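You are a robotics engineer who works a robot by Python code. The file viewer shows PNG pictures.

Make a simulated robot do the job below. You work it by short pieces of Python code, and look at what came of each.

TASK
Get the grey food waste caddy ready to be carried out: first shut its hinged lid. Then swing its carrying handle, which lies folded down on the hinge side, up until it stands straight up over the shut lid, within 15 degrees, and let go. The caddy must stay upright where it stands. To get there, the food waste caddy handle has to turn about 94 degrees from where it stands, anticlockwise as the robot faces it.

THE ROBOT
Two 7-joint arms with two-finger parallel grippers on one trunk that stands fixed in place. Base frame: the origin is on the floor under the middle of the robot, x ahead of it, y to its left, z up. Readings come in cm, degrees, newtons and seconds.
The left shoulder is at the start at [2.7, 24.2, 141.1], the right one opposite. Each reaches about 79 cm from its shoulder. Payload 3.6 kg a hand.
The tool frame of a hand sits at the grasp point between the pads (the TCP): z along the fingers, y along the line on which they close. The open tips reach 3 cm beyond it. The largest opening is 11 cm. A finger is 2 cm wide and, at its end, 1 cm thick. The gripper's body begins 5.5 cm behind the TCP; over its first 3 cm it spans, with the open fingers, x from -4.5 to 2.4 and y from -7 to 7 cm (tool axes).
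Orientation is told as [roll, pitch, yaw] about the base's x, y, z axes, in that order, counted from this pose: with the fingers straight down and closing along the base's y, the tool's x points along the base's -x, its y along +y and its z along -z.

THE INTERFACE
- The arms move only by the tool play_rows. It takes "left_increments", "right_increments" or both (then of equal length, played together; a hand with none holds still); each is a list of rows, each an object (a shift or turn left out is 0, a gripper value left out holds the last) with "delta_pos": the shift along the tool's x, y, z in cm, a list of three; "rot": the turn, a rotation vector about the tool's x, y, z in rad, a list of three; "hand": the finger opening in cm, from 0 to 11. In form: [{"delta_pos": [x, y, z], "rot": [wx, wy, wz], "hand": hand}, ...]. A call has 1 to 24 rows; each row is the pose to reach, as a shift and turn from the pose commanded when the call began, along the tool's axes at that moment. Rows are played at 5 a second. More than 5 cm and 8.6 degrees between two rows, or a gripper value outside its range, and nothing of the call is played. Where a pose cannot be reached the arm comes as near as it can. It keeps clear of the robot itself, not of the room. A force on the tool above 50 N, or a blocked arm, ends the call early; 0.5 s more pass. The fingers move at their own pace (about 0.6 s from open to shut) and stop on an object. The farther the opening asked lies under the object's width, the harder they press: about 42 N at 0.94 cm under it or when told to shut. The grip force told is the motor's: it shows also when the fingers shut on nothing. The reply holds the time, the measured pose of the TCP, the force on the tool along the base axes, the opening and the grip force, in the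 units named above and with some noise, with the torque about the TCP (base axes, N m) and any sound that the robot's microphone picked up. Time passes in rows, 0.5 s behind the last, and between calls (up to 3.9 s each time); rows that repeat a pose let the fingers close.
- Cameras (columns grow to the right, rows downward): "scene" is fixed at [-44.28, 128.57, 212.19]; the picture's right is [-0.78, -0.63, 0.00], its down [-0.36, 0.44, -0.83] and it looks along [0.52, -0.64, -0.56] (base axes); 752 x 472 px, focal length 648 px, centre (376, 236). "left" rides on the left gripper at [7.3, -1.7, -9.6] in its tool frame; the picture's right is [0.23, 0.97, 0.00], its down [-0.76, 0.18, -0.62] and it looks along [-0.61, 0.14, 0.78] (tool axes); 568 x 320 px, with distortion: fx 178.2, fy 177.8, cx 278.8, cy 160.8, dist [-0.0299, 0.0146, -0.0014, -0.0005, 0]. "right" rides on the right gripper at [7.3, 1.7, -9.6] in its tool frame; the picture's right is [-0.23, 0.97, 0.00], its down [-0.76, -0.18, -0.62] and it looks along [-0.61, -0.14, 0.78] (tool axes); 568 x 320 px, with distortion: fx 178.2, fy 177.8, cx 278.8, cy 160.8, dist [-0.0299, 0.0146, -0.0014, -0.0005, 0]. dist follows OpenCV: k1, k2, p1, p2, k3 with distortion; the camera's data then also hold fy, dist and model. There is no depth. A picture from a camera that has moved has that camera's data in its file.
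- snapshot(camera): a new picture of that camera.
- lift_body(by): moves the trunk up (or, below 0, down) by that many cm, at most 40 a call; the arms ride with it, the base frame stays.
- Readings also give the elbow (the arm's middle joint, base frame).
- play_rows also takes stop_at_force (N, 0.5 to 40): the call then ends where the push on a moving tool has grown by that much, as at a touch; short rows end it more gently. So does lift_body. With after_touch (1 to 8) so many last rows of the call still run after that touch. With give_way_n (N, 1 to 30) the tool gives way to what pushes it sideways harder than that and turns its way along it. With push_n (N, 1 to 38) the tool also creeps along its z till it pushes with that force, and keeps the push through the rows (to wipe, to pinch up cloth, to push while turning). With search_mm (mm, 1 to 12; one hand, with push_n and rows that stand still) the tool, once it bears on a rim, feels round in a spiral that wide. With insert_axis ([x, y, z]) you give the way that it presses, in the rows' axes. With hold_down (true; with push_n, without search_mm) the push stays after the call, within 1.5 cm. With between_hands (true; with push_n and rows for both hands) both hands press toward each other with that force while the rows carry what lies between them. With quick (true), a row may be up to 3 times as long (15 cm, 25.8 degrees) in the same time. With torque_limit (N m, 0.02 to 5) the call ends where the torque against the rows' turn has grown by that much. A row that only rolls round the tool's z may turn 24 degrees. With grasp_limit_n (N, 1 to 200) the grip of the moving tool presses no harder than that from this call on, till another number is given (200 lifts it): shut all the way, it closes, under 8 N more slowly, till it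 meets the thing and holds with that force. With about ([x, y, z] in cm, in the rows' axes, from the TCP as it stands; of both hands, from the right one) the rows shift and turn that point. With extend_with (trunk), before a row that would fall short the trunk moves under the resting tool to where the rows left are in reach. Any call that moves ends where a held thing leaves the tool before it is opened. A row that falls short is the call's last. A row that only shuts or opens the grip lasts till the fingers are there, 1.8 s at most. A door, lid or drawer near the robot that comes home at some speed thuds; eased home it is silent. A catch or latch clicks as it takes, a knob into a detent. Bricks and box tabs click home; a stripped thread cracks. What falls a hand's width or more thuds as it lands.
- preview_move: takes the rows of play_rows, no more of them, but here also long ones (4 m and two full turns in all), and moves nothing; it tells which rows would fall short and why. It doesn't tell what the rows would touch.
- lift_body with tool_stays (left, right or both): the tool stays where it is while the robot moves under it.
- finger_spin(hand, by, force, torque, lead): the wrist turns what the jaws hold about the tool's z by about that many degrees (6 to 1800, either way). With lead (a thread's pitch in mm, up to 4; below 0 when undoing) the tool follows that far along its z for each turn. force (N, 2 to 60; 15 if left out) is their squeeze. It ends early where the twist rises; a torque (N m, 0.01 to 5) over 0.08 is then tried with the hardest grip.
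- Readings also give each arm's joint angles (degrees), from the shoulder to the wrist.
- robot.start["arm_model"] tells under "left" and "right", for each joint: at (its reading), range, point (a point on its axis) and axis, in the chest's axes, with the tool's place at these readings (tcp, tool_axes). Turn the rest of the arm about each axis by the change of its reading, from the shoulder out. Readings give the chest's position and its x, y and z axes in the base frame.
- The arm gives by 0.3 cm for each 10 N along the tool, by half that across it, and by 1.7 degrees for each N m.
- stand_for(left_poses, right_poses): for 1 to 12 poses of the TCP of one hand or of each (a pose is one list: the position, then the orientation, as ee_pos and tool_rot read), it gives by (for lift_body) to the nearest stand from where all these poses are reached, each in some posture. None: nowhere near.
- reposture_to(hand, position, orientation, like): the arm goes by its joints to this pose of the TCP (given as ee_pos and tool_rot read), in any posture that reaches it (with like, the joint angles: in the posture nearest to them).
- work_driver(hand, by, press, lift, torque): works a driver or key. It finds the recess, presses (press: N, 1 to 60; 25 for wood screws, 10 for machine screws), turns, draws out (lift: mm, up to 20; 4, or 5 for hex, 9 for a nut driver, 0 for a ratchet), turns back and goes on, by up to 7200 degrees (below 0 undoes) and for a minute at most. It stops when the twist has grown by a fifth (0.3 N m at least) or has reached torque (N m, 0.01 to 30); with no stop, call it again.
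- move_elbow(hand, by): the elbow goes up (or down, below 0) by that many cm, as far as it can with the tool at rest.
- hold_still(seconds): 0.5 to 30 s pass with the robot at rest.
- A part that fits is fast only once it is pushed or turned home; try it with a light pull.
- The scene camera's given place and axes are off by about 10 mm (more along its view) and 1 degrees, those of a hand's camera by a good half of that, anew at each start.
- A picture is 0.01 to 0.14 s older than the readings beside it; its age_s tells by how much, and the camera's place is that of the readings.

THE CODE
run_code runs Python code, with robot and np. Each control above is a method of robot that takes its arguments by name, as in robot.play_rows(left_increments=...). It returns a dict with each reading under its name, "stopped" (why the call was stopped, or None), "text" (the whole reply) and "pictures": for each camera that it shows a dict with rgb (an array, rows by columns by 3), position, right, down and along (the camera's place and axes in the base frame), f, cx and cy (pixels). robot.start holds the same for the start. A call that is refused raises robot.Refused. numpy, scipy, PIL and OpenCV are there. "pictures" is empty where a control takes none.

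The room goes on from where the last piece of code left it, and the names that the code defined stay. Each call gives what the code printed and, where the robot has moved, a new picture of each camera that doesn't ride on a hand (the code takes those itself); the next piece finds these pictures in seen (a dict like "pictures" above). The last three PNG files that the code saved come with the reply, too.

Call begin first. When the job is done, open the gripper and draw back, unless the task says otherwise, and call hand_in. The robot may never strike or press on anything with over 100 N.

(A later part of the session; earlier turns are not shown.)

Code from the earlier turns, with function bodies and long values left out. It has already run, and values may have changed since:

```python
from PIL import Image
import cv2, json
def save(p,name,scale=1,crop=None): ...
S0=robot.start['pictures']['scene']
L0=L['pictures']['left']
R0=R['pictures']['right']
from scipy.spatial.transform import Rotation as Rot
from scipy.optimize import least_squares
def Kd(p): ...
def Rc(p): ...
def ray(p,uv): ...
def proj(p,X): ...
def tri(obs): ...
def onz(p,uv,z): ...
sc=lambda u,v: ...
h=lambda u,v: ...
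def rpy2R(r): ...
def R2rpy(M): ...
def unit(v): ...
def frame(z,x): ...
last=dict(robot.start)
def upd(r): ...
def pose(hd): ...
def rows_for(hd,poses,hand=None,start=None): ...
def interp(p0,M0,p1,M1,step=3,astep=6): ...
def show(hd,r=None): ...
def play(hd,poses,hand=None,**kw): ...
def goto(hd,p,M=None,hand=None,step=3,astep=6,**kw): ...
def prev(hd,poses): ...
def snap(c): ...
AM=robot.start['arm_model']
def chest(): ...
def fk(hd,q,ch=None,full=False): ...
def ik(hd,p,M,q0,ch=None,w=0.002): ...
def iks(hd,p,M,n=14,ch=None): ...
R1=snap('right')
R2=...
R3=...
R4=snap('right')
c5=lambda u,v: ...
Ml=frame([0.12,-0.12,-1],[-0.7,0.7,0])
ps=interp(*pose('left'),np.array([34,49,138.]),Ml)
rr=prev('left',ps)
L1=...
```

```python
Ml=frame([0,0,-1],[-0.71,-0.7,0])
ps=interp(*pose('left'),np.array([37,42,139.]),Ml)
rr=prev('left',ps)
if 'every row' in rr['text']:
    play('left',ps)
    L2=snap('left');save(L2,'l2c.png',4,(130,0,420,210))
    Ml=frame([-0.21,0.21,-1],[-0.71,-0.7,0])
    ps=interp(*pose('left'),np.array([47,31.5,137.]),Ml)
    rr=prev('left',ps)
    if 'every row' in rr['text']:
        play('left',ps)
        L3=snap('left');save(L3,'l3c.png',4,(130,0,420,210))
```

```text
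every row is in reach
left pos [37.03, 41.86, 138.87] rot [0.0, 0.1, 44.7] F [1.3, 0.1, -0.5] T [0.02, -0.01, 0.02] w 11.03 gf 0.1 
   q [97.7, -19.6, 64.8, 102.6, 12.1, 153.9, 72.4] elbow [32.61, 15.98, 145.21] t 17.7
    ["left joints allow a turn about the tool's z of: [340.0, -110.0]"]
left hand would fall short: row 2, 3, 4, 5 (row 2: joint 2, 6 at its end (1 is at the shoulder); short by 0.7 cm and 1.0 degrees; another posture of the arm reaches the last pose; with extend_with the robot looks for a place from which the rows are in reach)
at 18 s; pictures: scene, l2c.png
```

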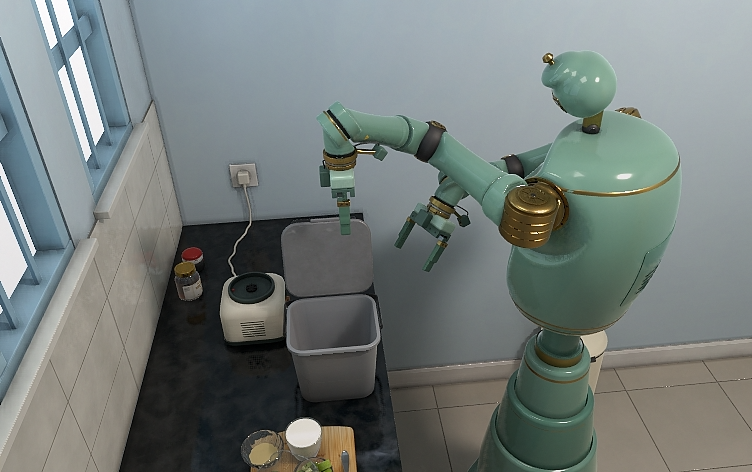

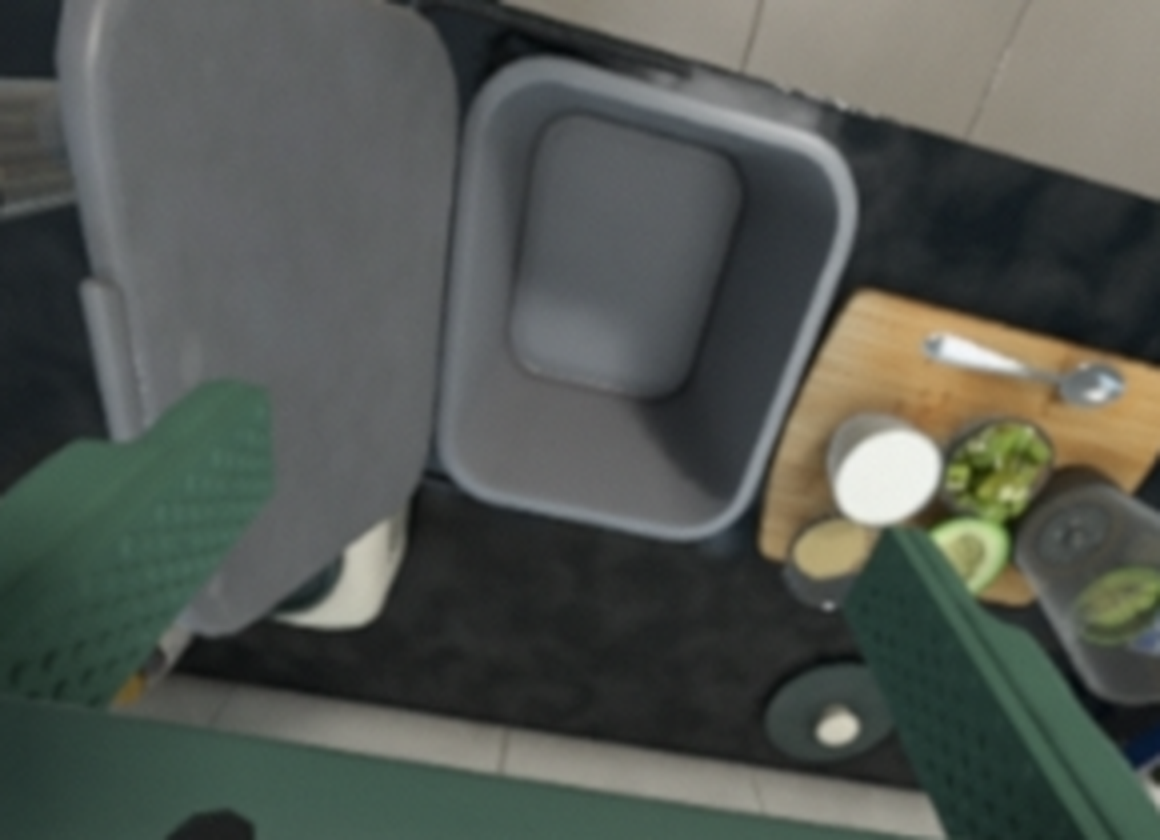

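```python
def cr(x0,y0,s): return lambda pts:np.array([(x0+(u+.5)/s-.5,y0+(v+.5)/s-.5) for u,v in pts])
cL2=cr(130,0,4);cL1=cr(180,20,5);cL0=cr(150,0,5);cS=cr(220,190,4);cR0=cr(340,0,5);cR=cr(170,20,5);c2=cr(0,0,2)
curves=[('L',L2,'rim',cL2([(545,55),(700,92),(800,127),(843,162),(857,215),(830,300),(790,400),(752,495),(720,532),(680,540),(560,520),(480,500),(447,470),(440,420),(450,280),(465,130),(490,78)])),
('L',L2,'lid',cL2([(458,100),(452,50),(425,15),(448,250),(432,430),(412,490),(360,540),(290,600),(100,60),(110,200),(128,300)])),
('L',L1,'rim',cL1([(243,50),(242,250),(262,325),(310,365),(450,402),(620,445),(690,435),(735,390),(800,240),(865,100),(880,40)])),
('L',L1,'lid',cL1([(290,386),(245,405),(215,460),(180,570),(146,700),(160,745),(670,810),(697,760),(700,600),(695,510),(660,466),(480,418),(560,828)])),
('L',L0,'rim',cL0([(605,103),(660,125),(740,270),(810,410),(817,460),(790,505),(700,560),(600,613),(550,600),(460,480),(365,360),(358,310),(385,265),(480,180)])),
('L',L0,'lid',cL0([(295,342),(345,365),(440,480),(540,615),(547,660),(510,740),(465,820),(200,405),(110,470)])),
('S',S0,'rim',cS([(268,480),(300,440),(450,425),(590,416),(625,445),(635,520),(642,585),(266,580)])),
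('S',S0,'lid',cS([(245,190),(600,155),(610,250),(612,370),(580,408),(450,418),(320,428),(272,400),(255,290)])),
('R',R0,'rim',cR0([(1048,5),(1000,85),(800,245),(600,400),(550,410),(352,195),(368,130)])),
('R',R4,'rim',cR([(720,695),(780,680),(900,615)])),
('R',R4,'lid',cR([(538,600),(522,720),(500,840)])),
('R',R2,'lid',cR([(637,600),(622,720),(607,840)])),
('R',R2,'rim',cR([(630,750),(740,716),(830,685),(866,650)])),
('R',R4,'han',cR([(460,392),(560,392),(700,415),(800,432),(420,480),(390,580),(375,655),(420,655)])),
('R',R3,'han',cR([(745,482),(650,490),(500,530),(350,568),(245,595),(300,638),(800,545),(840,620)])),
('R',R2,'han',cR([(603,392),(500,458),(380,535),(278,615),(320,642),(700,455),(790,527)])),
('L',L1,'han',cL1([(236,120),(238,300),(250,378),(678,470),(712,435)])),
('S',S0,'han',cS([(628,430),(640,490),(648,545)])),
]
points={'blender':[('S',S0,cS([(125,392)])[0]),('L',L0,cL0([(515,773)])[0]),('R',R0,cR0([(382,652)])[0]),('L',L1,cL1([(766,616)])[0]),('R',R1,c2([(397,226)])[0]),('R',R2,c2([(337,276)])[0])],
'red':[('S',S0,(192,253.5)),('L',L1,cL1([(823,818)])[0]),('R',R1,c2([(201,183)])[0]),('R',R4,c2([(255,314)])[0])],
'white':[('S',S0,(303,432)),('L',L0,c2([(697,102)])[0]),('L',L2,cL2([(886,476)])[0])],
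'knob':[('L',L0,c2([(796,218)])[0]),('L',L2,cL2([(838,727)])[0]),('R',R1,c2([(549,306)])[0])],
'button':[('R',R4,cR([(93,491)])[0]),('R',R2,c2([(341,177)])[0]),('R',R1,c2([(405,158)])[0]),('R',R0,cR0([(213,581)])[0])],
'pivend':[('R',R4,cR([(833,438)])[0]),('R',R3,cR([(852,640)])[0]),('R',R2,cR([(810,540)])[0]),('S',S0,cS([(648,552)])[0]),('L',L1,cL1([(236,92)])[0]),('L',L2,cL2([(692,75)])[0])],
'tabn':[('S',S0,cS([(478,111)])[0]),('L',L1,cL1([(320,822)])[0]),('L',L0,cL0([(207,677)])[0]),('L',L2,cL2([(92,282)])[0])],
'tabf':[('S',S0,cS([(362,118)])[0]),('L',L1,cL1([(508,850)])[0]),('L',L0,cL0([(325,781)])[0])],
}
def corr(p,e):
    q=dict(p);M=Rc(p);q['position']=np.array(p['position'])+M.T@e[:3]
    M2=Rot.from_rotvec(np.radians(e[3:])).as_matrix()@M
    q['right'],q['down'],q['along']=M2;return q
def rrect(A,B,rc,n=10):
    out=[]
    for k,(sx,sy) in enumerate([(1,1),(-1,1),(-1,-1),(1,-1)]):
        t=np.linspace(k*np.pi/2,(k+1)*np.pi/2,n);out.append(np.c_[sx*(A-rc)+rc*np.cos(t),sy*(B-rc)+rc*np.sin(t)])
    o=np.vstack(out);return np.vstack([o,o[:1]])
def dens(P,k=6): 
    return np.vstack([P[i]+(P[i+1]-P[i])*np.linspace(0,1,k if np.linalg.norm(P[i+1]-P[i])>3 else 1,endpoint=False)[:,None] for i in range(len(P)-1)]+[P[-1:]])
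names=['cx','cy','yaw','z','A','B','rc','hb','hz','th','LA','LB','pz','HA','HR','hth','hrc']
g0=np.array([36.5,46.3,44,109,11,9.2,3.5,9.5,0.5,108,11,9.3,-3,11.5,13,-4,1.5])
def W(g,abz):
    G=dict(zip(names,g));y=np.radians(G['yaw']);a=np.array([np.cos(y),np.sin(y),0]);b=np.array([np.sin(y),-np.cos(y),0])
    abz=np.array(abz,float);return np.array([G['cx'],G['cy'],G['z']])+abz[...,:1]*a+abz[...,1:2]*b+abz[...,2:3]*np.array([0,0,1.])
def model(g):
    G=dict(zip(names,g));r=rrect(G['A'],G['B'],G['rc']);rim=np.c_[r,np.zeros(len(r))]
    l=rrect(G['LA'],G['LB'],G['rc']);s=l[:,1]+G['LB'];t=np.radians(G['th'])
    lid=np.c_[l[:,0],G['hb']-s*np.cos(t),G['hz']+s*np.sin(t)]
    hr=rrect(G['HA'],G['HR'],G['hrc'])[:20];hr=np.vstack([[G['HA'],-.5],hr,[-G['HA'],-.5]]);t=np.radians(G['hth'])
    han=np.c_[hr[:,0],hr[:,1]*np.cos(t),G['pz']+hr[:,1]*np.sin(t)]
    return {k:dens(W(g,v)) for k,v in dict(rim=rim,lid=lid,han=han).items()}
def dist2poly(pts,P):
    A=P[:-1];D=P[1:]-A;o=[]
    for x in pts:
        t=np.clip(((x-A)*D).sum(1)/((D*D).sum(1)+1e-9),0,1);d=x-A-t[:,None]*D;n=np.linalg.norm(d,axis=1);i=n.argmin()
        o.append(n[i]*np.sign(D[i,0]*d[i,1]-D[i,1]*d[i,0]))
    return np.array(o)
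pk=list(points)
x0=np.r_[g0,np.zeros(18),np.concatenate([tri([(p,uv) for _,p,uv in points[k]])[0] for k in pk])]
ng=len(g0)
def res(x):
    g=x[:ng];E={c:x[ng+6*i:ng+6*i+6] for i,c in enumerate('LRS')};m=model(g);o=[]
    for c,p,k,pts in curves: o.append(dist2poly(pts,proj(corr(p,E[c]),m[k]))/0.7)
    for i,k in enumerate(pk):
        for c,p,uv in points[k]: o.append((proj(corr(p,E[c]),x[ng+18+3*i:ng+21+3*i])[0]-uv)/0.7)
    o+= [E['L']/0.35,E['R']/0.35,E['S']/0.7]
    return np.concatenate(o)
sol=least_squares(res,x0,loss='soft_l1',max_nfev=40)
x=sol.x;g=x[:ng];E={c:x[ng+6*i:ng+6*i+6] for i,c in enumerate('LRS')}
sd=np.sqrt(np.diag(np.linalg.pinv(sol.jac.T@sol.jac)))
print({n:(round(v,2),round(s,2)) for n,v,s in zip(names,g,sd)});print({c:E[c].round(2) for c in E});print('rms',np.sqrt(np.mean(sol.fun**2)))
G=dict(zip(names,g));yw=np.radians(G['yaw']);av=np.array([np.cos(yw),np.sin(yw),0]);bv=np.array([np.sin(yw),-np.cos(yw),0]);zv=np.array([0,0,1.]);C=np.array([G['cx'],G['cy'],G['z']])
def loc(X): return np.array([(X-C)@av,(X-C)@bv,X[2]-C[2]]).round(2)
for i,k in enumerate(pk): X=x[ng+18+3*i:ng+21+3*i];print(k,X.round(2),loc(X))
def overlay(p,c,name,gg=None,s=4,crop=None,extra=[]):
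    im=cv2.resize(np.asarray(p['rgb']).astype(np.uint8),None,fx=s,fy=s,interpolation=cv2.INTER_CUBIC);q=corr(p,E[c])
    for k,P in list(model(g if gg is None else gg).items())+[('x',np.atleast_2d(e)) for e in extra]:
        P=P[(P-q['position'])@q['along']>2]
        if len(P)==0: continue
        uv=((proj(q,P)+.5)*s-.5).astype(np.int32)
        col={'rim':(255,0,0),'lid':(0,255,0),'han':(255,255,0),'x':(255,0,255)}[k]
        if len(uv)==1: cv2.circle(im,tuple(map(int,uv[0])),4,col,1)
        else: cv2.polylines(im,[uv],False,col,1)
    im=Image.fromarray(im)
    if crop: im=im.crop([v*s for v in crop])
    im.save(name)
overlay(L2,'L','o1.png',crop=(130,0,420,210));overlay(R4,'R','o2.png',crop=(170,20,400,210));overlay(S0,'S','o3.png',crop=(220,190,440,430))
```

```text
{'cx': (np.float64(37.96), np.float64(0.05)), 'cy': (np.float64(47.05), np.float64(0.06)), 'yaw': (np.float64(45.15), np.float64(0.27)), 'z': (np.float64(108.74), np.float64(0.23)), 'A': (np.float64(10.87), np.float64(0.06)), 'B': (np.float64(9.43), np.float64(0.07)), 'rc': (np.float64(3.99), np.float64(0.15)), 'hb': (np.float64(9.72), np.float64(0.09)), 'hz': (np.float64(0.12), np.float64(0.19)), 'th': (np.float64(107.79), np.float64(0.67)), 'LA': (np.float64(10.81), np.float64(0.07)), 'LB': (np.float64(9.52), np.float64(0.14)), 'pz': (np.float64(-2.86), np.float64(0.19)), 'HA': (np.float64(11.76), np.float64(0.08)), 'HR': (np.float64(12.6), np.float64(0.12)), 'hth': (np.float64(-4.59), np.float64(0.76)), 'hrc': (np.float64(1.19), np.float64(0.31))}
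{'L': array([ 0.28,  0.87,  1.17,  0.04,  0.07, -0.06]), 'R': array([0.41, 0.12, 0.22, 0.4 , 0.1 , 0.45]), 'S': array([ 0.18, -0.09,  0.25,  0.21,  0.82, -0.45])}
rms 0.8561901541410611
blender [ 68.68  46.22 102.83] [21.07 22.37 -5.92]
red [103.88  40.53  95.08] [ 41.87  51.34 -13.67]
white [27.42 68.65 97.87] [  7.88 -22.7  -10.88]
knob [40.99 98.95 92.14] [ 38.93 -34.45 -16.6 ]
button [64.59 37.32 95.29] [ 11.89  25.75 -13.45]
pivend [ 29.57  38.91 105.94] [-11.69  -0.21  -2.8 ]
tabn [ 47.    33.25 127.52] [-3.41 16.15 18.78]
tabf [ 52.23  37.97 127.24] [ 3.63 16.52 18.5 ]
at 18 s; pictures: o1.png, o2.png, o3.png
```

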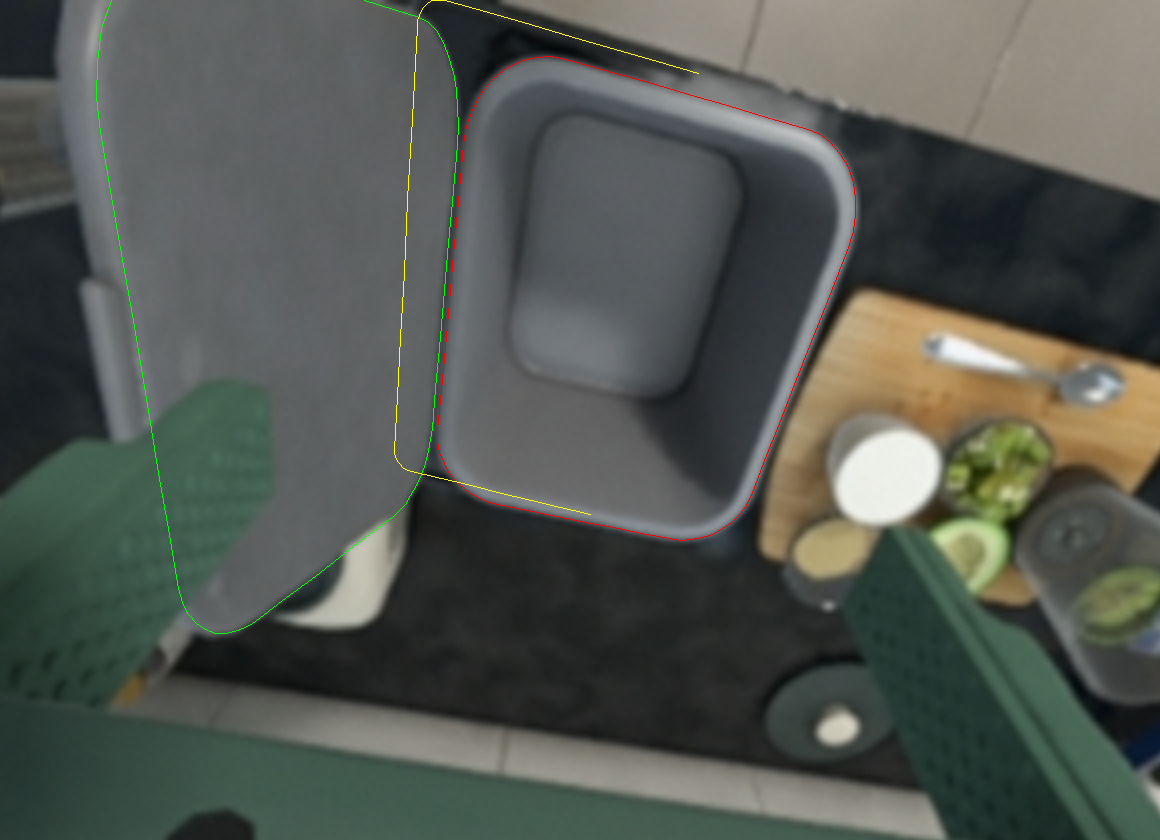

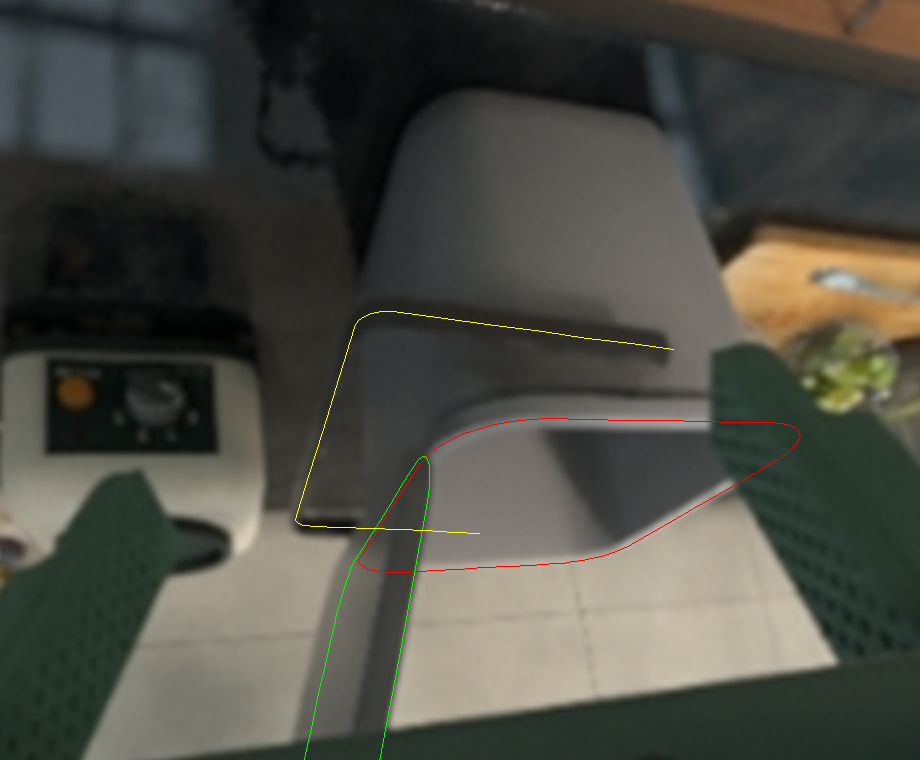

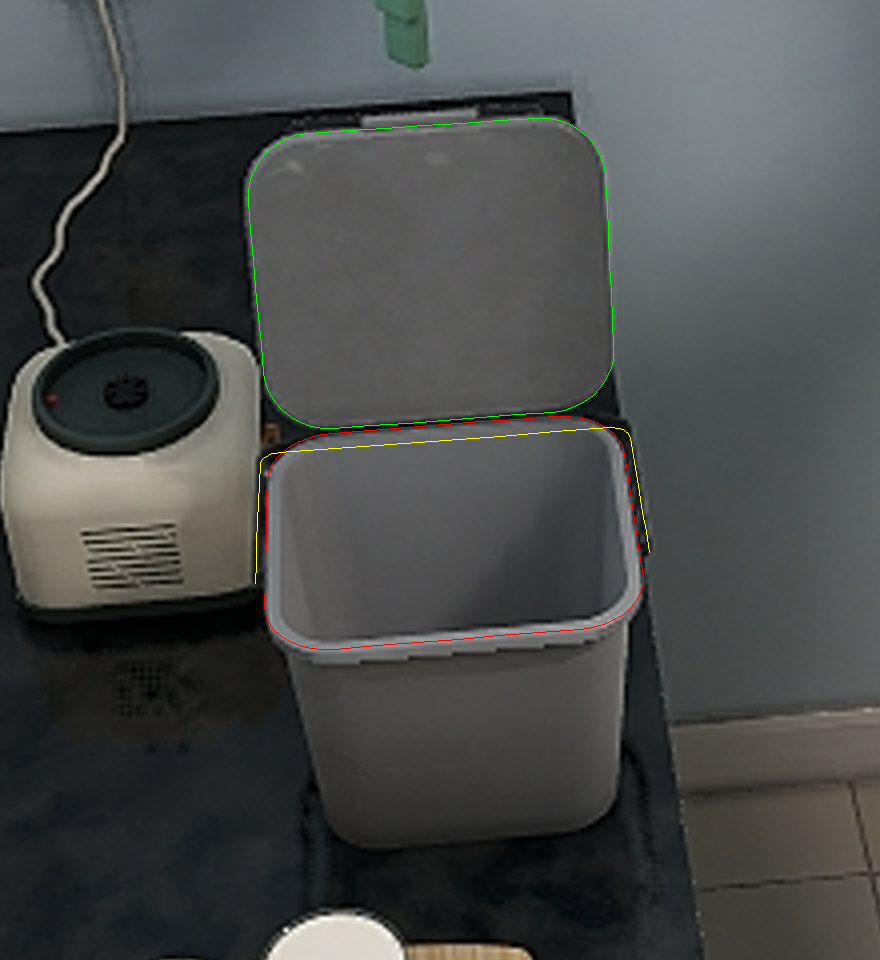

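```python
for c,p,hd,pp,rr_ in(('L',L0,'left',robot.start['left_ee_pos'],robot.start['left_tool_rot']),('R',R0,'right',robot.start['right_ee_pos'],robot.start['right_tool_rot'])):
    T=np.array([[1,-5.5,3],[-1,-5.5,3],[1,5.5,3],[-1,5.5,3.]])@rpy2R(rr_).T+pp
    print(c,(2*proj(p,T)).round().tolist(),(2*proj(corr(p,E[c]),T)).round().tolist())
print('seen L (395,197) (397,243) (703,263) (682,302); R (411,277) (431,311) (697,217) (697,262)')
HB,HZ=9.6,0.15
def lidpose(th,phi,r,a=0,n=0.55,sx=1):
    t=np.radians(th);u=-np.cos(t)*bv+np.sin(t)*zv;nn=np.sin(t)*bv+np.cos(t)*zv
    f=np.radians(phi);z=av*np.cos(f)-u*np.sin(f);xx=sx*(-av*np.sin(f)-u*np.cos(f))
    return C+HB*bv+HZ*zv+a*av+r*u+n*nn,frame(z,xx)
def track(hd,poses,ch,n=10):
    rg=np.array(AM[hd]['range']);rs=np.random.RandomState(1);best=[]
    for q0 in [last[hd+'_joint angles']]+[rg[:,0]+rs.rand(7)*(rg[:,1]-rg[:,0]) for _ in range(n)]:
        qs=[];q=q0;ok=True
        for p,M in poses:
            q,e=ik(hd,p,M,q,ch)
            if e>0.3 or (qs and np.abs(q-qs[-1]).max()>45): ok=False;break
            qs.append(q)
        if ok:
            qs=np.array(qs);best.append((np.min(np.minimum(qs-rg[:,0],rg[:,1]-qs)),qs))
    best.sort(key=lambda t:-t[0]);return best
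import time;t0=time.time()
print(chest()[0],last['trunk travel left (down, up)'])
for dz in(0,10):
  for phi in(90,60,35):
    for sx in(1,-1):
        ch=(chest()[0]+[0,0,dz],chest()[1])
        b=track('left',[lidpose(t,phi,20.5,sx=sx) for t in(108,90,72,54,36,18,0)],ch,n=5)
        print(dz,phi,sx,len(b),*( [round(b[0][0]),b[0][1][0].round(),b[0][1][-1].round()] if b else []),round(time.time()-t0))
```

```text
L [[418.0, 217.0], [419.0, 264.0], [692.0, 276.0], [672.0, 313.0]] [[397.0, 181.0], [399.0, 235.0], [697.0, 248.0], [674.0, 291.0]]
R [[423.0, 282.0], [443.0, 319.0], [698.0, 225.0], [697.0, 271.0]] [[412.0, 275.0], [433.0, 313.0], [691.0, 218.0], [690.0, 265.0]]
seen L (395,197) (397,243) (703,263) (682,302); R (411,277) (431,311) (697,217) (697,262)
[7.5000e-01 1.2000e-01 1.4054e+02] [-52.5, 23.8]
0 90 1 1 2 [ -59.  145.   46.   72.  152. -113.  107.] [  -6.   36.   45.   57.  162. -123.   33.] 2
0 90 -1 2 2 [ -59.  145.   46.   72. -102.  113.   33.] [-15.  45.  30.  57. -77. 110. -52.] 3
0 60 1 1 2 [-50. 145.  39.  98. 119. -97. 121.] [-14.  16.  57.  86. 135. -84.  25.] 5
0 60 -1 0 6
0 35 1 3 4 [  35.   -7.    1.  112.  -10. -123.   48.] [  21.   -8.   94.  102.  102. -103.   34.] 8
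0 35 -1 1 4 [  39.   18.  -18.  112.   39. -158.  -85.] [  -0.   -6.   72.  102.  107.  -73. -152.] 9
10 90 1 0 11
10 90 -1 0 12
10 60 1 2 2 [  37.    5.   -3.   96.   42. -162.   95.] [  13.   11.   89.   60.  118. -123.   24.] 15
10 60 -1 1 2 [ -64.  145.   40.   97. -127.   90.   73.] [-15.  24.  40.  60. -71.  81. -49.] 17
10 35 1 2 11 [  33.   29.  -32.  108.   38. -143.  106.] [-32.  32.  14.  79.  13.  40.  95.] 19
10 35 -1 1 11 [  32.   27.  -30.  108.   35. -141.  -77.] [-32.  33.  13.  79.  15.  41. -86.] 20
at 18 s; pictures: none, as the robot has not moved
```

```python
tips={'L':(L0,'left',c2([(395,197),(397,243),(703,263),(682,302)])),'R':(R0,'right',c2([(411,277),(431,311),(697,217),(697,262)]))}
def res2(x):
    o=[res(x[:-2])];hw,tz=x[-2:]
    for i,c in enumerate('LR'):
        p,hd,uv=tips[c]
        T=np.array([[hw,-5.5,tz],[-hw,-5.5,tz],[hw,5.5,tz],[-hw,5.5,tz]])@rpy2R(robot.start[hd+'_tool_rot']).T+robot.start[hd+'_ee_pos']
        o.append(((proj(corr(p,x[ng+6*i:ng+6*i+6]),T)-uv)/1.0).ravel())
    o.append([(hw-1)/0.15,(tz-3)/0.15]);return np.concatenate(o)
sol2=least_squares(res2,np.r_[x,1,3],loss='soft_l1',max_nfev=40)
x2=sol2.x;g=x2[:ng];E={c:x2[ng+6*i:ng+6*i+6] for i,c in enumerate('LRS')}
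print({n:round(float(v),2) for n,v in zip(names,g)});print({c:E[c].round(2) for c in E},x2[-2:]);print('rms',np.sqrt(np.mean(sol2.fun**2)))
G=dict(zip(names,g));yw=np.radians(G['yaw']);av=np.array([np.cos(yw),np.sin(yw),0]);bv=np.array([np.sin(yw),-np.cos(yw),0]);C=np.array([G['cx'],G['cy'],G['z']])
for i,k in enumerate(pk): X=x2[ng+18+3*i:ng+21+3*i];print(k,X.round(2),loc(X))
def ikm(hd,p,M,q0,ch):
    rg=np.array(AM[hd]['range']); q0=np.clip(np.array(q0,float),rg[:,0]+1.1,rg[:,1]-1.1)
    def f(q):
        pp,MM=fk(hd,q,ch); mg=np.minimum(q-rg[:,0],rg[:,1]-q)
        return np.r_[pp-p,30*Rot.from_matrix(M.T@MM).as_rotvec(),0.002*(q-q0),0.01*np.maximum(0,30-mg)]
    s=least_squares(f,q0,bounds=(rg[:,0]+1,rg[:,1]-1),max_nfev=40)
    return s.x,np.linalg.norm(s.fun[:6])
def track(hd,poses,ch,n=10):
    rg=np.array(AM[hd]['range']);rs=np.random.RandomState(1);best=[]
    for q0 in [last[hd+'_joint angles']]+[rg[:,0]+(0.15+0.7*rs.rand(7))*(rg[:,1]-rg[:,0]) for _ in range(n)]:
        qs=[];q=q0;ok=True
        for p,M in poses:
            q,e=ikm(hd,p,M,q,ch)
            if e>0.3 or (qs and np.abs(q-qs[-1]).max()>50): ok=False;break
            qs.append(q)
        if ok:
            qs=np.array(qs);best.append((np.min(np.minimum(qs-rg[:,0],rg[:,1]-qs)),qs))
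    best.sort(key=lambda t:-t[0]);return best
t0=time.time()
for dz in(-12,0,10):
  for phi,a,r in((0,-11.5,15),(25,-9.5,17),(45,-3,19.5)):
    for sx in(1,-1):
        ch=(chest()[0]+[0,0,dz],chest()[1])
        b=track('left',[lidpose(t,phi,r,a,sx=sx) for t in(108,90,72,54,36,18,0)],ch,n=6)
        print(dz,phi,sx,len(b),*( [round(b[0][0]),b[0][1][0].round(),b[0][1][-1].round(),fk('left',b[0][1][0],ch,True)[2][3].round(),fk('left',b[0][1][-1],ch,True)[2][3].round()] if b else []),round(time.time()-t0))
```

```text
{'cx': 37.96, 'cy': 47.0, 'yaw': 45.12, 'z': 108.62, 'A': 10.8, 'B': 9.37, 'rc': 3.94, 'hb': 9.69, 'hz': 0.04, 'th': 107.87, 'LA': 10.77, 'LB': 9.46, 'pz': -2.65, 'HA': 11.63, 'HR': 12.57, 'hth': -5.03, 'hrc': 1.6}
{'L': array([ 0.17,  0.4 ,  1.44,  0.35, -0.  , -0.11]), 'R': array([0.33, 0.28, 0.48, 0.14, 0.04, 0.52]), 'S': array([ 0.28,  0.1 ,  1.  ,  0.23,  0.85, -0.6 ])} [0.8877406  2.84212436]
rms 0.8753478277653934
blender [ 68.55  46.18 102.79] [21.01 22.25 -5.83]
red [103.62  40.54  95.13] [ 41.75  51.08 -13.5 ]
white [27.52 68.56 97.74] [  7.91 -22.61 -10.88]
knob [41.05 98.9  91.96] [ 38.96 -34.43 -16.66]
button [64.42 37.23 95.45] [ 11.76  25.64 -13.17]
pivend [ 29.66  38.92 105.95] [-11.57  -0.18  -2.67]
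tabn [ 46.96  33.15 127.12] [-3.45 16.15 18.5 ]
tabf [ 52.13  37.93 126.94] [ 3.58 16.44 18.32]
-12 0 1 0 1
-12 0 -1 0 3
-12 25 1 0 4
-12 25 -1 0 5
-12 45 1 6 3 [ -38.  144.   45.  108.  120. -114.  132.] [-17.   5.  64. 122. 110. -67.  51.] [ 21.  41. 148.] [-6. 30. 99.] 8
-12 45 -1 1 3 [ -42.  141.   51.  108.  121. -121.  -45.] [ -17.    5.   64.  122.  110.  -67. -130.] [ 22.  42. 146.] [-6. 30. 99.] 10
0 0 1 0 11
0 0 -1 0 12
0 25 1 0 13
0 25 -1 0 14
0 45 1 5 2 [  37.  -10.    1.  113.   -2. -140.   56.] [-20.   3.  56. 102. 124. -62.  19.] [ 23.  19. 117.] [ -7.  28. 111.] 16
0 45 -1 1 2 [ -53.  144.   43.  113.  105. -108.  -37.] [ -10.   -3.   66.  102.  118.  -77. -153.] [ 25.  41. 154.] [ -2.  25. 110.] 18
10 0 1 1 18 [  -8.    5.  -22.  113.   73.   81. -145.] [-28.  35. -25. 101.  71.  94.   2.] [  0.  26. 119.] [ -8.  41. 126.] 20
10 0 -1 6 18 [  15.   32.  -56.  113.  -14. -131.  -64.] [ -25.   39.  -32.  101.  -45. -101.   63.] [ 11.  39. 124.] [ -6.  43. 127.] 23
10 25 1 3 3 [  11.   15.  -29.  119.   -3. -128.   90.] [-35.   3.  25.  97.  -4.  30.  96.] [ 10.  31. 121.] [-14.  27. 124.] 24
10 25 -1 5 3 [  7.   7. -23. 119.  86. 116.  -1.] [-27. -11.  41.  97. 147. -37. 148.] [  8.  27. 120.] [-10.  20. 122.] 27
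10 45 1 6 8 [  25.    4.  -10.  109.   14. -138.   78.] [-14.   4.  54.  79. 135. -69.  -1.] [ 18.  26. 123.] [ -4.  29. 120.] 29
10 45 -1 0 30
at 18 s; pictures: none, as the robot has not moved
```

```python
PZ=-2.75
def hanpose(th,phi,r,a,sx=1,n=0):
    t=np.radians(th);u=np.cos(t)*bv+np.sin(t)*zv;nn=-np.sin(t)*bv+np.cos(t)*zv
    f=np.radians(phi);z=av*np.cos(f)-u*np.sin(f);xx=sx*(-av*np.sin(f)-u*np.cos(f))
    return C+PZ*zv+a*av+r*u+n*nn,frame(z,xx)
t0=time.time()
for dz in(14,20):
  for phi,a,r in((0,-11.8,14.5),):
    for sx in(1,-1):
        ch=(chest()[0]+[0,0,dz],chest()[1])
        b=track('left',[lidpose(t,phi,r,a,sx=sx) for t in(108,90,72,54,36,18,0)],ch,n=10)
        for bb in b[:4]: print('lid',dz,phi,sx,len(b),round(bb[0]),bb[1][0].round(),bb[1][-1].round(),fk('left',bb[1][0],ch,True)[2][3].round(),fk('left',bb[1][-1],ch,True)[2][3].round(),round(time.time()-t0))
for hd,dzs in(('left',(0,8,14)),('right',(-20,-8))):
  for dz in dzs:
    for sx in(1,-1):
        ch=(chest()[0]+[0,0,dz],chest()[1])
        b=track(hd,[hanpose(t,0,12.4,-12,sx=sx) for t in(-5,15,35,55,75,92)],ch,n=6)
        for bb in b[:1]: print('han',hd,dz,sx,len(b),round(bb[0]),bb[1][0].round(),bb[1][-1].round(),fk(hd,bb[1][0],ch,True)[2][3].round(),fk(hd,bb[1][-1],ch,True)[2][3].round(),round(time.time()-t0))
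```

```text
lid 14 0 1 4 27 [  -1.   18.  -36.  105.   72.  101. -141.] [-12.  42. -51.  90.  73. 115.   2.] [  4.  32. 124.] [ -1.  43. 130.] 5
lid 14 0 1 4 27 [  -5.   13.  -30.  105.   71.   93. -139.] [-17.  38. -42.  90.  72. 107.   4.] [  2.  30. 124.] [ -3.  42. 129.] 5
lid 14 0 1 4 27 [  -9.    4.  -21.  105.   69.   79. -135.] [-23.  32. -30.  90.  69.  95.   8.] [ -0.  26. 123.] [ -6.  39. 129.] 5
lid 14 0 1 4 22 [ -11.   -1.  -17.  105.   68.   72. -132.] [-24.  29. -26.  90.  68.  91.   9.] [ -1.  23. 123.] [ -7.  38. 128.] 5
lid 14 0 -1 10 27 [  19.   33.  -65.  105.   -7. -136.  -49.] [ -16.   39.  -44.   90.  -38. -109.   74.] [ 12.  39. 129.] [ -3.  42. 130.] 11
lid 14 0 -1 10 27 [  15.   32.  -61.  105.  -13. -131.  -54.] [ -18.   37.  -39.   90.  -44. -104.   71.] [ 11.  39. 128.] [ -4.  41. 129.] 11
lid 14 0 -1 10 27 [   7.   27.  -49.  105.  -29. -118.  -67.] [-24.  30. -28.  90. -56. -93.  64.] [  8.  36. 126.] [ -7.  39. 128.] 11
lid 14 0 -1 10 27 [   4.   24.  -44.  105.  -35. -112.  -71.] [-25.  27. -23.  90. -62. -88.  62.] [  6.  35. 125.] [ -8.  37. 128.] 11
lid 20 0 1 4 41 [   1.   18.  -40.   92.   71.  102. -130.] [ -5.  34. -57.  71.  75. 112.  14.] [  5.  32. 130.] [  1.  40. 133.] 15
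lid 20 0 1 4 39 [  -1.   16.  -37.   92.   70.   99. -129.] [ -7.  33. -54.  71.  74. 110.  15.] [  4.  31. 130.] [  1.  40. 133.] 15
lid 20 0 1 4 26 [  -8.    3.  -21.   92.   64.   79. -121.] [-15.  26. -35.  71.  66.  96.  19.] [  0.  25. 129.] [ -3.  37. 132.] 15
lid 20 0 1 4 21 [ -10.   -2.  -15.   92.   61.   71. -118.] [-16.  25. -32.  71.  64.  93.  20.] [ -0.  22. 129.] [ -4.  36. 132.] 15
lid 20 0 -1 6 40 [   7.   24.  -51.   92.  -32. -114.  -58.] [-16.  25. -33.  71. -59. -94.  76.] [  8.  35. 131.] [ -3.  36. 132.] 20
lid 20 0 -1 6 40 [   3.   20.  -44.   92.  -41. -106.  -64.] [-18.  22. -26.  71. -66. -88.  74.] [  6.  33. 131.] [ -4.  35. 132.] 20
lid 20 0 -1 6 36 [  16.   28.  -65.   92.  -15. -128.  -46.] [ -11.   31.  -46.   71.  -45. -104.   81.] [ 11.  37. 133.] [ -1.  38. 133.] 20
lid 20 0 -1 6 28 [  21.   30.  -73.   92.   -3. -136.  -37.] [  -7.   33.  -54.   71.  -36. -110.   86.] [ 13.  38. 134.] [  1.  39. 133.] 20
han left 0 1 4 3 [  10.   32.  -58.  101.  -20. -125.   51.] [ -26.   44.  -22.  141.  -31. -110.  122.] [  8.  38. 113.] [ -5.  45. 118.] 23
han left 0 -1 5 3 [-14.   1. -16. 101.  65.  72. -21.] [-32.  25.  -9. 141.  85.  84.  55.] [ -3.  24. 110.] [-11.  37. 115.] 25
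han left 8 1 4 19 [  12.   26.  -63.   80.  -21. -121.   63.] [ -22.   44.  -32.  125.  -34. -111.  138.] [  9.  35. 120.] [ -4.  45. 126.] 28
han left 8 -1 5 19 [ -7.   5. -22.  80.  60.  81.  -7.] [-30.  31. -18. 125.  76.  91.  70.] [  1.  26. 117.] [ -9.  39. 124.] 30
han left 14 1 3 29 [  14.   18.  -66.   59.  -25. -115.   72.] [ -21.   38.  -33.  112.  -42. -105.  143.] [ 10.  31. 125.] [ -5.  42. 130.] 33
han left 14 -1 4 32 [  8.  15. -53.  59.  73. 106.  -2.] [ -8.  48. -53. 112.  71. 125.  71.] [  8.  30. 124.] [  1.  46. 132.] 35
at 18 s; pictures: none, as the robot has not moved
```

```python
Mr=frame([0.1,0.55,-0.8],[0.1,-1,0])
ps=interp(*pose('right'),np.array([44,-4,122.]),Mr)
rr=prev('right',ps)
if 'every row' in rr['text']:
    play('right',ps)
    r=upd(robot.lift_body(by=16));show('left',r);show('right');print(chest(),last['trunk travel left (down, up)'])
```

```text
every row is in reach
right pos [43.82, -3.84, 122.21] rot [-12.7, -32.8, 102.7] F [-0.3, 1.1, 0.1] T [-0.02, 0.02, -0.01] w 10.96 gf 0.1 
   q [64.0, 31.9, -60.5, 107.1, -127.1, 89.8, 120.9] elbow [28.28, -38.62, 128.95] t 20.3
    ["right joints allow a turn about the tool's z of: [80.0, -300.0]"]
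left pos [36.9, 41.99, 154.92] rot [0.0, 0.0, 44.6] F [0.4, 0.0, 0.1] T [-0.04, -0.05, 0.02] w 11.03 gf 0.1 
   q [94.6, -18.4, 62.9, 101.1, 8.8, 160.0, 67.8] elbow [32.51, 17.01, 160.11] t 22.8
right pos [44.13, -3.82, 138.1] rot [-12.8, -32.7, 102.6] F [0.5, -0.5, -0.3] T [0.01, 0.01, -0.01] w 10.96 gf 0.0 
   q [63.5, 31.4, -60.8, 105.0, -126.4, 89.5, 119.6] elbow [27.63, -38.2, 145.39] t 22.8
(array([ 2.0000e-01, -1.0000e-01,  1.5676e+02]), array([[ 1.    ,  0.    ,  0.0024],
       [ 0.    ,  1.    ,  0.    ],
       [-0.0024,  0.    ,  1.    ]])) [-68.0, 8.3]
at 23 s; pictures: scene
```

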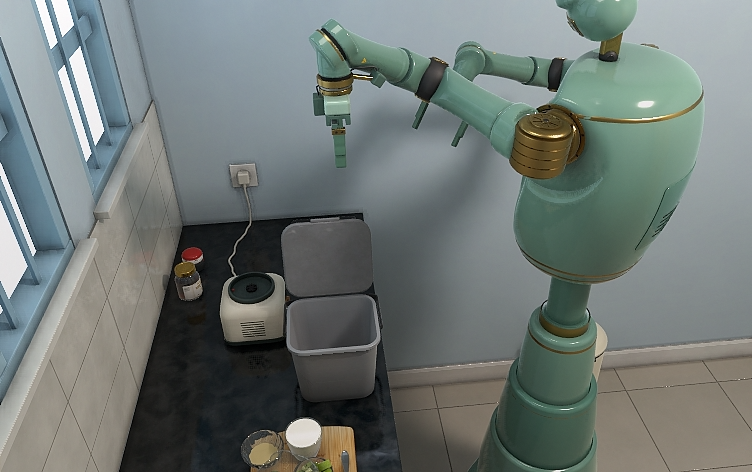

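```python
def sweep(hd,qa,qb,n=12):
    for s in np.linspace(0,1,n):
        p,M,pts=fk(hd,np.array(qa)*(1-s)+np.array(qb)*s,None,True);print(round(s,2),'tcp',p.round(),'wrist',pts[5].round(),'elbow',pts[3].round())
for sx,q0 in((1,[-1,18,-36,105,72,101,-141]),(-1,[12,28,-57,100,-20,-123,-55])):
    p,M=lidpose(108,0,14.5,-17,sx=sx)
    q,e=ikm('left',p,M,q0,None);print(sx,p.round(1),R2rpy(M).round(),q.round(),e)
    p2=p+np.array([4,8,20]);q2,e=ikm('left',p2,M,q,None);print(p2.round(1),q2.round(),e)
    sweep('left',last['left_joint angles'],q2,8)
```

```text
1 [ 36.3  24.6 122.4] [ 90. -72. -45.] [  -6.   14.  -40.  102.   64.  104. -139.] 0.00015769944248487838
[ 40.3  32.6 142.4] [  -3.    4.  -13.  132.   90.   79. -171.] 1.2231763390334043
0.0 tcp [ 37.  42. 155.] wrist [ 37.  42. 174.] elbow [ 32.  17. 160.]
0.14 tcp [ 34.  46. 152.] wrist [ 37.  41. 171.] elbow [ 33.  18. 154.]
0.29 tcp [ 32.  48. 151.] wrist [ 37.  39. 167.] elbow [ 31.  19. 147.]
0.43 tcp [ 32.  50. 151.] wrist [ 37.  36. 163.] elbow [ 28.  21. 140.]
0.57 tcp [ 33.  50. 152.] wrist [ 37.  32. 158.] elbow [ 24.  22. 134.]
0.71 tcp [ 36.  47. 151.] wrist [ 35.  28. 152.] elbow [ 18.  23. 130.]
0.86 tcp [ 39.  41. 147.] wrist [ 32.  23. 146.] elbow [ 11.  24. 127.]
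1.0 tcp [ 40.  33. 142.] wrist [ 27.  19. 141.] elbow [  3.  26. 126.]
-1 [ 36.3  24.6 122.4] [-90.  72. 135.] [   7.   25.  -59.  102.  -23. -130.  -56.] 9.032766661560169e-05
[ 40.3  32.6 142.4] [  18.   40.  -43.  134.   -2. -134.  -81.] 0.005448021072911943
0.0 tcp [ 37.  42. 155.] wrist [ 37.  42. 174.] elbow [ 32.  17. 160.]
0.14 tcp [ 22.  50. 162.] wrist [ 34.  42. 174.] elbow [ 33.  21. 155.]
0.29 tcp [ 16.  48. 177.] wrist [ 33.  40. 174.] elbow [ 33.  25. 150.]
0.43 tcp [ 25.  39. 189.] wrist [ 34.  36. 173.] elbow [ 31.  28. 145.]
0.57 tcp [ 40.  29. 186.] wrist [ 35.  30. 168.] elbow [ 27.  32. 140.]
0.71 tcp [ 51.  25. 170.] wrist [ 35.  25. 161.] elbow [ 23.  36. 136.]
0.86 tcp [ 51.  28. 152.] wrist [ 33.  21. 151.] elbow [ 18.  39. 134.]
1.0 tcp [ 40.  33. 142.] wrist [ 27.  19. 142.] elbow [ 12.  42. 133.]
at 23 s; pictures: none, as the robot has not moved
```

```python
q2=[18,10,-22,112,62,112,-105]
p2,M2,pts=fk('left',q2,None,True);print(p2.round(1),loc(p2),M2.round(2),pts.round())
sweep('left',last['left_joint angles'],q2,8)
```

```text
[ 43.9  34.2 144.5] [-4.86 13.28 35.84] [[ 0.8  -0.48  0.37]
 [-0.24  0.31  0.92]
 [-0.55 -0.82  0.13]] [[  2.  17. 157.]
 [  2.  24. 157.]
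 [  5.  26. 148.]
 [ 14.  28. 128.]
 [ 23.  25. 131.]
 [ 37.  17. 142.]
 [ 39.  22. 143.]]
0.0 tcp [ 37.  42. 155.] wrist [ 37.  42. 174.] elbow [ 32.  17. 160.]
0.14 tcp [ 35.  45. 155.] wrist [ 37.  41. 173.] elbow [ 33.  19. 155.]
0.29 tcp [ 34.  48. 155.] wrist [ 38.  39. 171.] elbow [ 32.  20. 150.]
0.43 tcp [ 35.  48. 156.] wrist [ 40.  35. 168.] elbow [ 31.  22. 144.]
0.57 tcp [ 36.  47. 156.] wrist [ 41.  31. 164.] elbow [ 28.  24. 139.]
0.71 tcp [ 39.  45. 155.] wrist [ 42.  26. 158.] elbow [ 24.  25. 135.]
0.86 tcp [ 42.  40. 151.] wrist [ 41.  21. 150.] elbow [ 20.  27. 131.]
1.0 tcp [ 44.  34. 144.] wrist [ 37.  17. 142.] elbow [ 14.  28. 128.]
at 23 s; pictures: none, as the robot has not moved
```

```python
M2=lidpose(90,10,14.5,-17,sx=1)[1];p2=np.array([37,30,140.])
q2,e=ikm('left',p2,M2,[5,14,-30,115,70,105,-130],None);print(q2.round(),e,loc(p2))
sweep('left',last['left_joint angles'],q2,8)
if e<0.1:
    r=upd(robot.reposture_to(hand='left',position=p2.tolist(),orientation=R2rpy(M2).tolist(),like=q2.tolist()));show('left',r)
    L4=snap('left');overlay(L4,'L','o1.png',s=2)
```

```text
[  -3.    6.  -21.  139.   86.  100. -167.] 0.015628377047355754 [-12.72  11.31  31.38]
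0.0 tcp [ 37.  42. 155.] wrist [ 37.  42. 174.] elbow [ 32.  17. 160.]
0.14 tcp [ 34.  45. 153.] wrist [ 36.  41. 171.] elbow [ 33.  18. 154.]
0.29 tcp [ 33.  48. 152.] wrist [ 36.  38. 168.] elbow [ 31.  20. 147.]
0.43 tcp [ 32.  48. 152.] wrist [ 36.  35. 164.] elbow [ 28.  21. 140.]
0.57 tcp [ 34.  47. 151.] wrist [ 35.  30. 159.] elbow [ 24.  22. 134.]
0.71 tcp [ 36.  44. 150.] wrist [ 34.  25. 154.] elbow [ 18.  24. 130.]
0.86 tcp [ 38.  38. 146.] wrist [ 30.  21. 148.] elbow [ 11.  25. 127.]
1.0 tcp [ 37.  30. 140.] wrist [ 24.  17. 143.] elbow [  3.  26. 126.]
Traceback (most recent call last):
  File "code20", line 6, in <module>
    r=upd(robot.reposture_to(hand='left',position=p2.tolist(),orientation=R2rpy(M2).tolist(),like=q2.tolist()));show('left',r)
          ~~~~~~~~~~~~~~~~~~^^^^^^^^^^^^^^^^^^^^^^^^^^^^^^^^^^^^^^^^^^^^^^^^^^^^^^^^^^^^^^^^^^^^^^^^^^^^^^^^^^
Refused: it found no way there; nothing moved
at 23 s; pictures: scene
```

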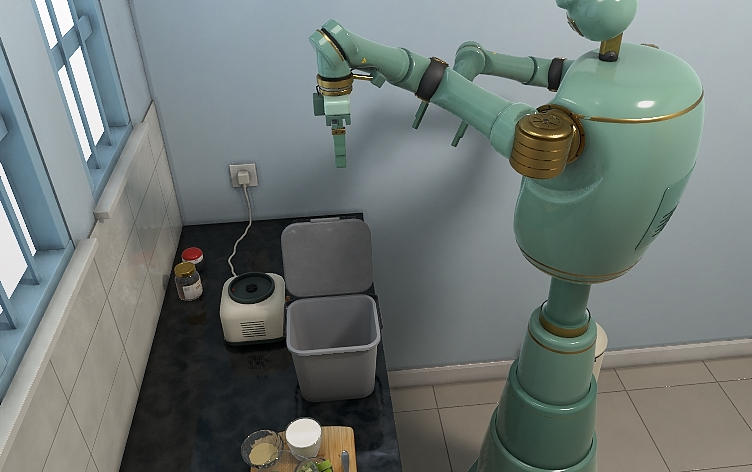

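```python
q2=[18,10,-22,112,62,112,-105]
p2,M2=fk('left',q2)
r=upd(robot.reposture_to(hand='left',position=p2.tolist(),orientation=R2rpy(M2).tolist(),like=q2));show('left',r)
L4=snap('left');overlay(L4,'L','o1.png',s=2)
pg,Mg=lidpose(108,0,14.5,-17,sx=1)
mid=(C+(-19)*av+13*bv+24*zv)
ps=interp(*pose('left'),mid,Mg)+interp(mid,Mg,pg,Mg)
print(len(ps));prev('left',ps)
```

```text
Traceback (most recent call last):
  File "code21", line 4, in <module>
    r=upd(robot.reposture_to(hand='left',position=p2.tolist(),orientation=R2rpy(M2).tolist(),like=q2));show('left',r)
          ~~~~~~~~~~~~~~~~~~^^^^^^^^^^^^^^^^^^^^^^^^^^^^^^^^^^^^^^^^^^^^^^^^^^^^^^^^^^^^^^^^^^^^^^^^^
Refused: it found no way there; nothing moved
at 23 s; pictures: scene
```

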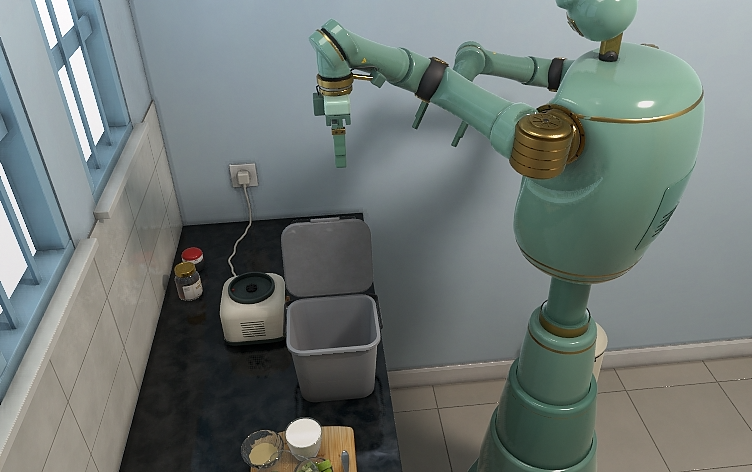

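```python
qa=np.array(last['left_joint angles']);qb=np.array(q2,float)
ps=[fk('left',qa+(qb-qa)*s) for s in np.linspace(0,1,21)[1:]]
prev('left',ps)
for sx in(1,-1):
    pg,Mg=lidpose(108,0,14.5,-17,sx=sx)
    L_=[np.r_[p,R2rpy(M)].tolist() for p,M in [(pg,Mg)]+[lidpose(t,0,14.5,-11.8,sx=sx) for t in(108,80,50,25,0)]]
    print(sx,robot.stand_for(left_poses=L_)['text'])
    prev('left',[(pg+[0,0,15],Mg),(pg,Mg)])
```

```text
left hand would fall short: row 15, 16, 17, 18, 19, 20 (row 15: joint 6, 7 at its end (1 is at the shoulder); short by 0.6 cm and 90.0 degrees; another posture of the arm reaches the last pose; with extend_with the robot looks for a place from which the rows are in reach)
1 by: 0.0
left hand would fall short: row 1, 2 (row 1: joint 2, 3 at its end (1 is at the shoulder); short by 18.4 cm and 67.0 degrees; another posture of the arm reaches the last pose; with extend_with the robot looks for a place from which the rows are in reach)
-1 by: 0.0
left hand would fall short: row 1, 2 (row 1: joint 4 at its end (1 is at the shoulder); short by 14.2 cm and 96.0 degrees; another posture of the arm reaches the last pose; with extend_with the robot looks for a place from which the rows are in reach)
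at 23 s; pictures: scene
```

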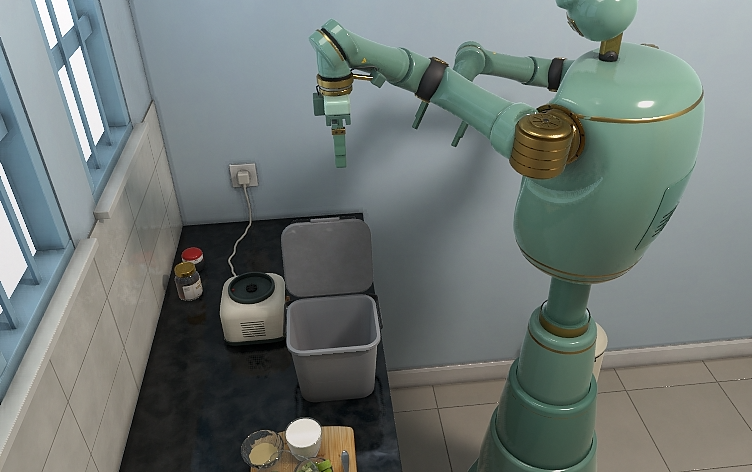

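```python
def repo(hd,q):
    p,M,pts=fk(hd,q,None,True);print('target',p.round(),loc(p),'z',M[:,2].round(2),'elbow',pts[3].round(),'wrist',pts[5].round())
    try:
        r=upd(robot.reposture_to(hand=hd,position=p.tolist(),orientation=R2rpy(M).tolist(),like=[float(v) for v in q]));show(hd,r);return True
    except robot.Refused as e: print('refused',e);return False
qm=[55,12,10,100,35,120,40]
sweep('left',last['left_joint angles'],qm,6)
P=np.array([fk('left',qa+(np.array(qm)-qa)*s)[0] for s in np.linspace(0,1,10)])
if P[:,2].min()>138 and max(loc(p)[0] for p in P)<28: repo('left',qm)
```

```text
0.0 tcp [ 37.  42. 155.] wrist [ 37.  42. 174.] elbow [ 32.  17. 160.]
0.2 tcp [ 34.  47. 156.] wrist [ 37.  42. 174.] elbow [ 33.  20. 157.]
0.4 tcp [ 32.  50. 158.] wrist [ 37.  42. 174.] elbow [ 33.  23. 153.]
0.6 tcp [ 30.  52. 160.] wrist [ 38.  40. 173.] elbow [ 32.  25. 149.]
0.8 tcp [ 31.  53. 163.] wrist [ 40.  38. 171.] elbow [ 31.  28. 145.]
1.0 tcp [ 33.  52. 166.] wrist [ 42.  35. 167.] elbow [ 29.  31. 142.]
target [ 33.  52. 166.] [-0.43 -7.12 57.35] z [-0.52  0.85 -0.04] elbow [ 29.  31. 142.] wrist [ 42.  35. 167.]
left pos [32.62, 51.7, 166.04] rot [87.4, 33.2, 29.9] F [0.3, -1.0, -1.0] T [-0.01, 0.0, -0.02] w 11.03 gf 0.1 
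   q [132.5, -23.2, 128.7, 99.8, -66.7, 78.4, 146.6] elbow [25.15, 14.07, 175.26] t 25.2
at 25 s; pictures: scene
```

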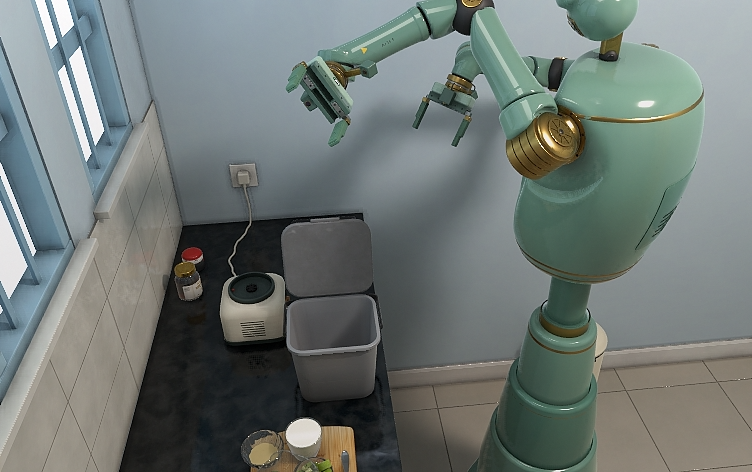

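```python
for hd in('left','right'):
    p,M,pts=fk(hd,last[hd+'_joint angles'],full=True);print(p.round(1),R2rpy(M).round(1),pts[3].round(1),last[hd+'_ee_pos'],last[hd+'_tool_rot'],last[hd+'_elbow'])
p,M=pose('left')
o=iks('left',p,M,n=20)
```

```text
[ 32.6  51.6 166. ] [87.5 33.1 30. ] [ 25.1  13.9 175.3] [32.62, 51.7, 166.04] [87.4, 33.2, 29.9] [25.15, 14.07, 175.26]
[ 43.9  -4.  138.3] [-12.8 -32.8 102.7] [ 27.6 -38.4 145.4] [43.86, -3.75, 138.15] [-12.8, -32.7, 102.6] [27.63, -38.2, 145.39]
[135. -21. 132. 100. -71.  81. 148.] elbow [ 25.  15. 176.] margin 2.0
[ 60.  -4.  25. 100. -89. -97. -64.] elbow [ 30.  23. 144.] margin 19.0
[ 56.  10.  11. 100.  35. 117.  42.] elbow [ 29.  30. 142.] margin 33.0
[ 73. -21.  48. 100.  18.  74.  82.] elbow [ 31.  15. 150.] margin 2.0
[  55.   29.   -6.  100.  -23. -156.  -34.] elbow [ 26.  39. 143.] margin 8.0
[ 63.  -9.  31. 100. -97. -90. -63.] elbow [ 31.  21. 145.] margin 14.0
[  57.    3.   18.  100.  -78. -107.  -62.] elbow [ 30.  27. 142.] margin 26.0
[  55.   17.    5.  100.  -53. -129.  -54.] elbow [ 28.  34. 142.] margin 35.0
[ 55.  31.  -8. 100.  19. 162.   6.] elbow [ 26.  40. 144.] margin 2.0
[143. -13. 145. 100. 149. -94.  27.] elbow [ 23.  19. 180.] margin 2.0
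[ 55.  31.  -8. 100.  19. 162.   6.] elbow [ 26.  40. 144.] margin 2.0
[ 55.  30.  -7. 100.  21. 159.   8.] elbow [ 26.  39. 143.] margin 5.0
[ 65. -13.  35. 100.  27.  85.  69.] elbow [ 31.  19. 146.] margin 10.0
[ 73. -21.  48. 100.  18.  74.  82.] elbow [ 31.  15. 150.] margin 2.0
[ 61.  -6.  27. 100.  32.  94.  60.] elbow [ 31.  22. 144.] margin 17.0
[  56.   10.   11.  100.  -66. -118.  -59.] elbow [ 29.  30. 142.] margin 33.0
[ 55.  14.   8. 100.  35. 123.  37.] elbow [ 28.  32. 142.] margin 37.0
at 25 s; pictures: none, as the robot has not moved
```

```python
r=upd(robot.move_elbow(hand='left',by=-33));show('left',r)
```

```text
left pos [32.63, 51.7, 166.04] rot [87.4, 33.2, 29.9] F [-0.1, 0.1, -0.6] T [0.01, -0.06, 0.0] w 11.03 gf 0.1 
   q [132.6, -23.2, 128.7, 99.8, -66.7, 78.3, 146.6] elbow [25.15, 14.07, 175.26] t 25.7
    ['left hand out of reach, approached as far as the arm can: row 1']
at 26 s; pictures: scene
```

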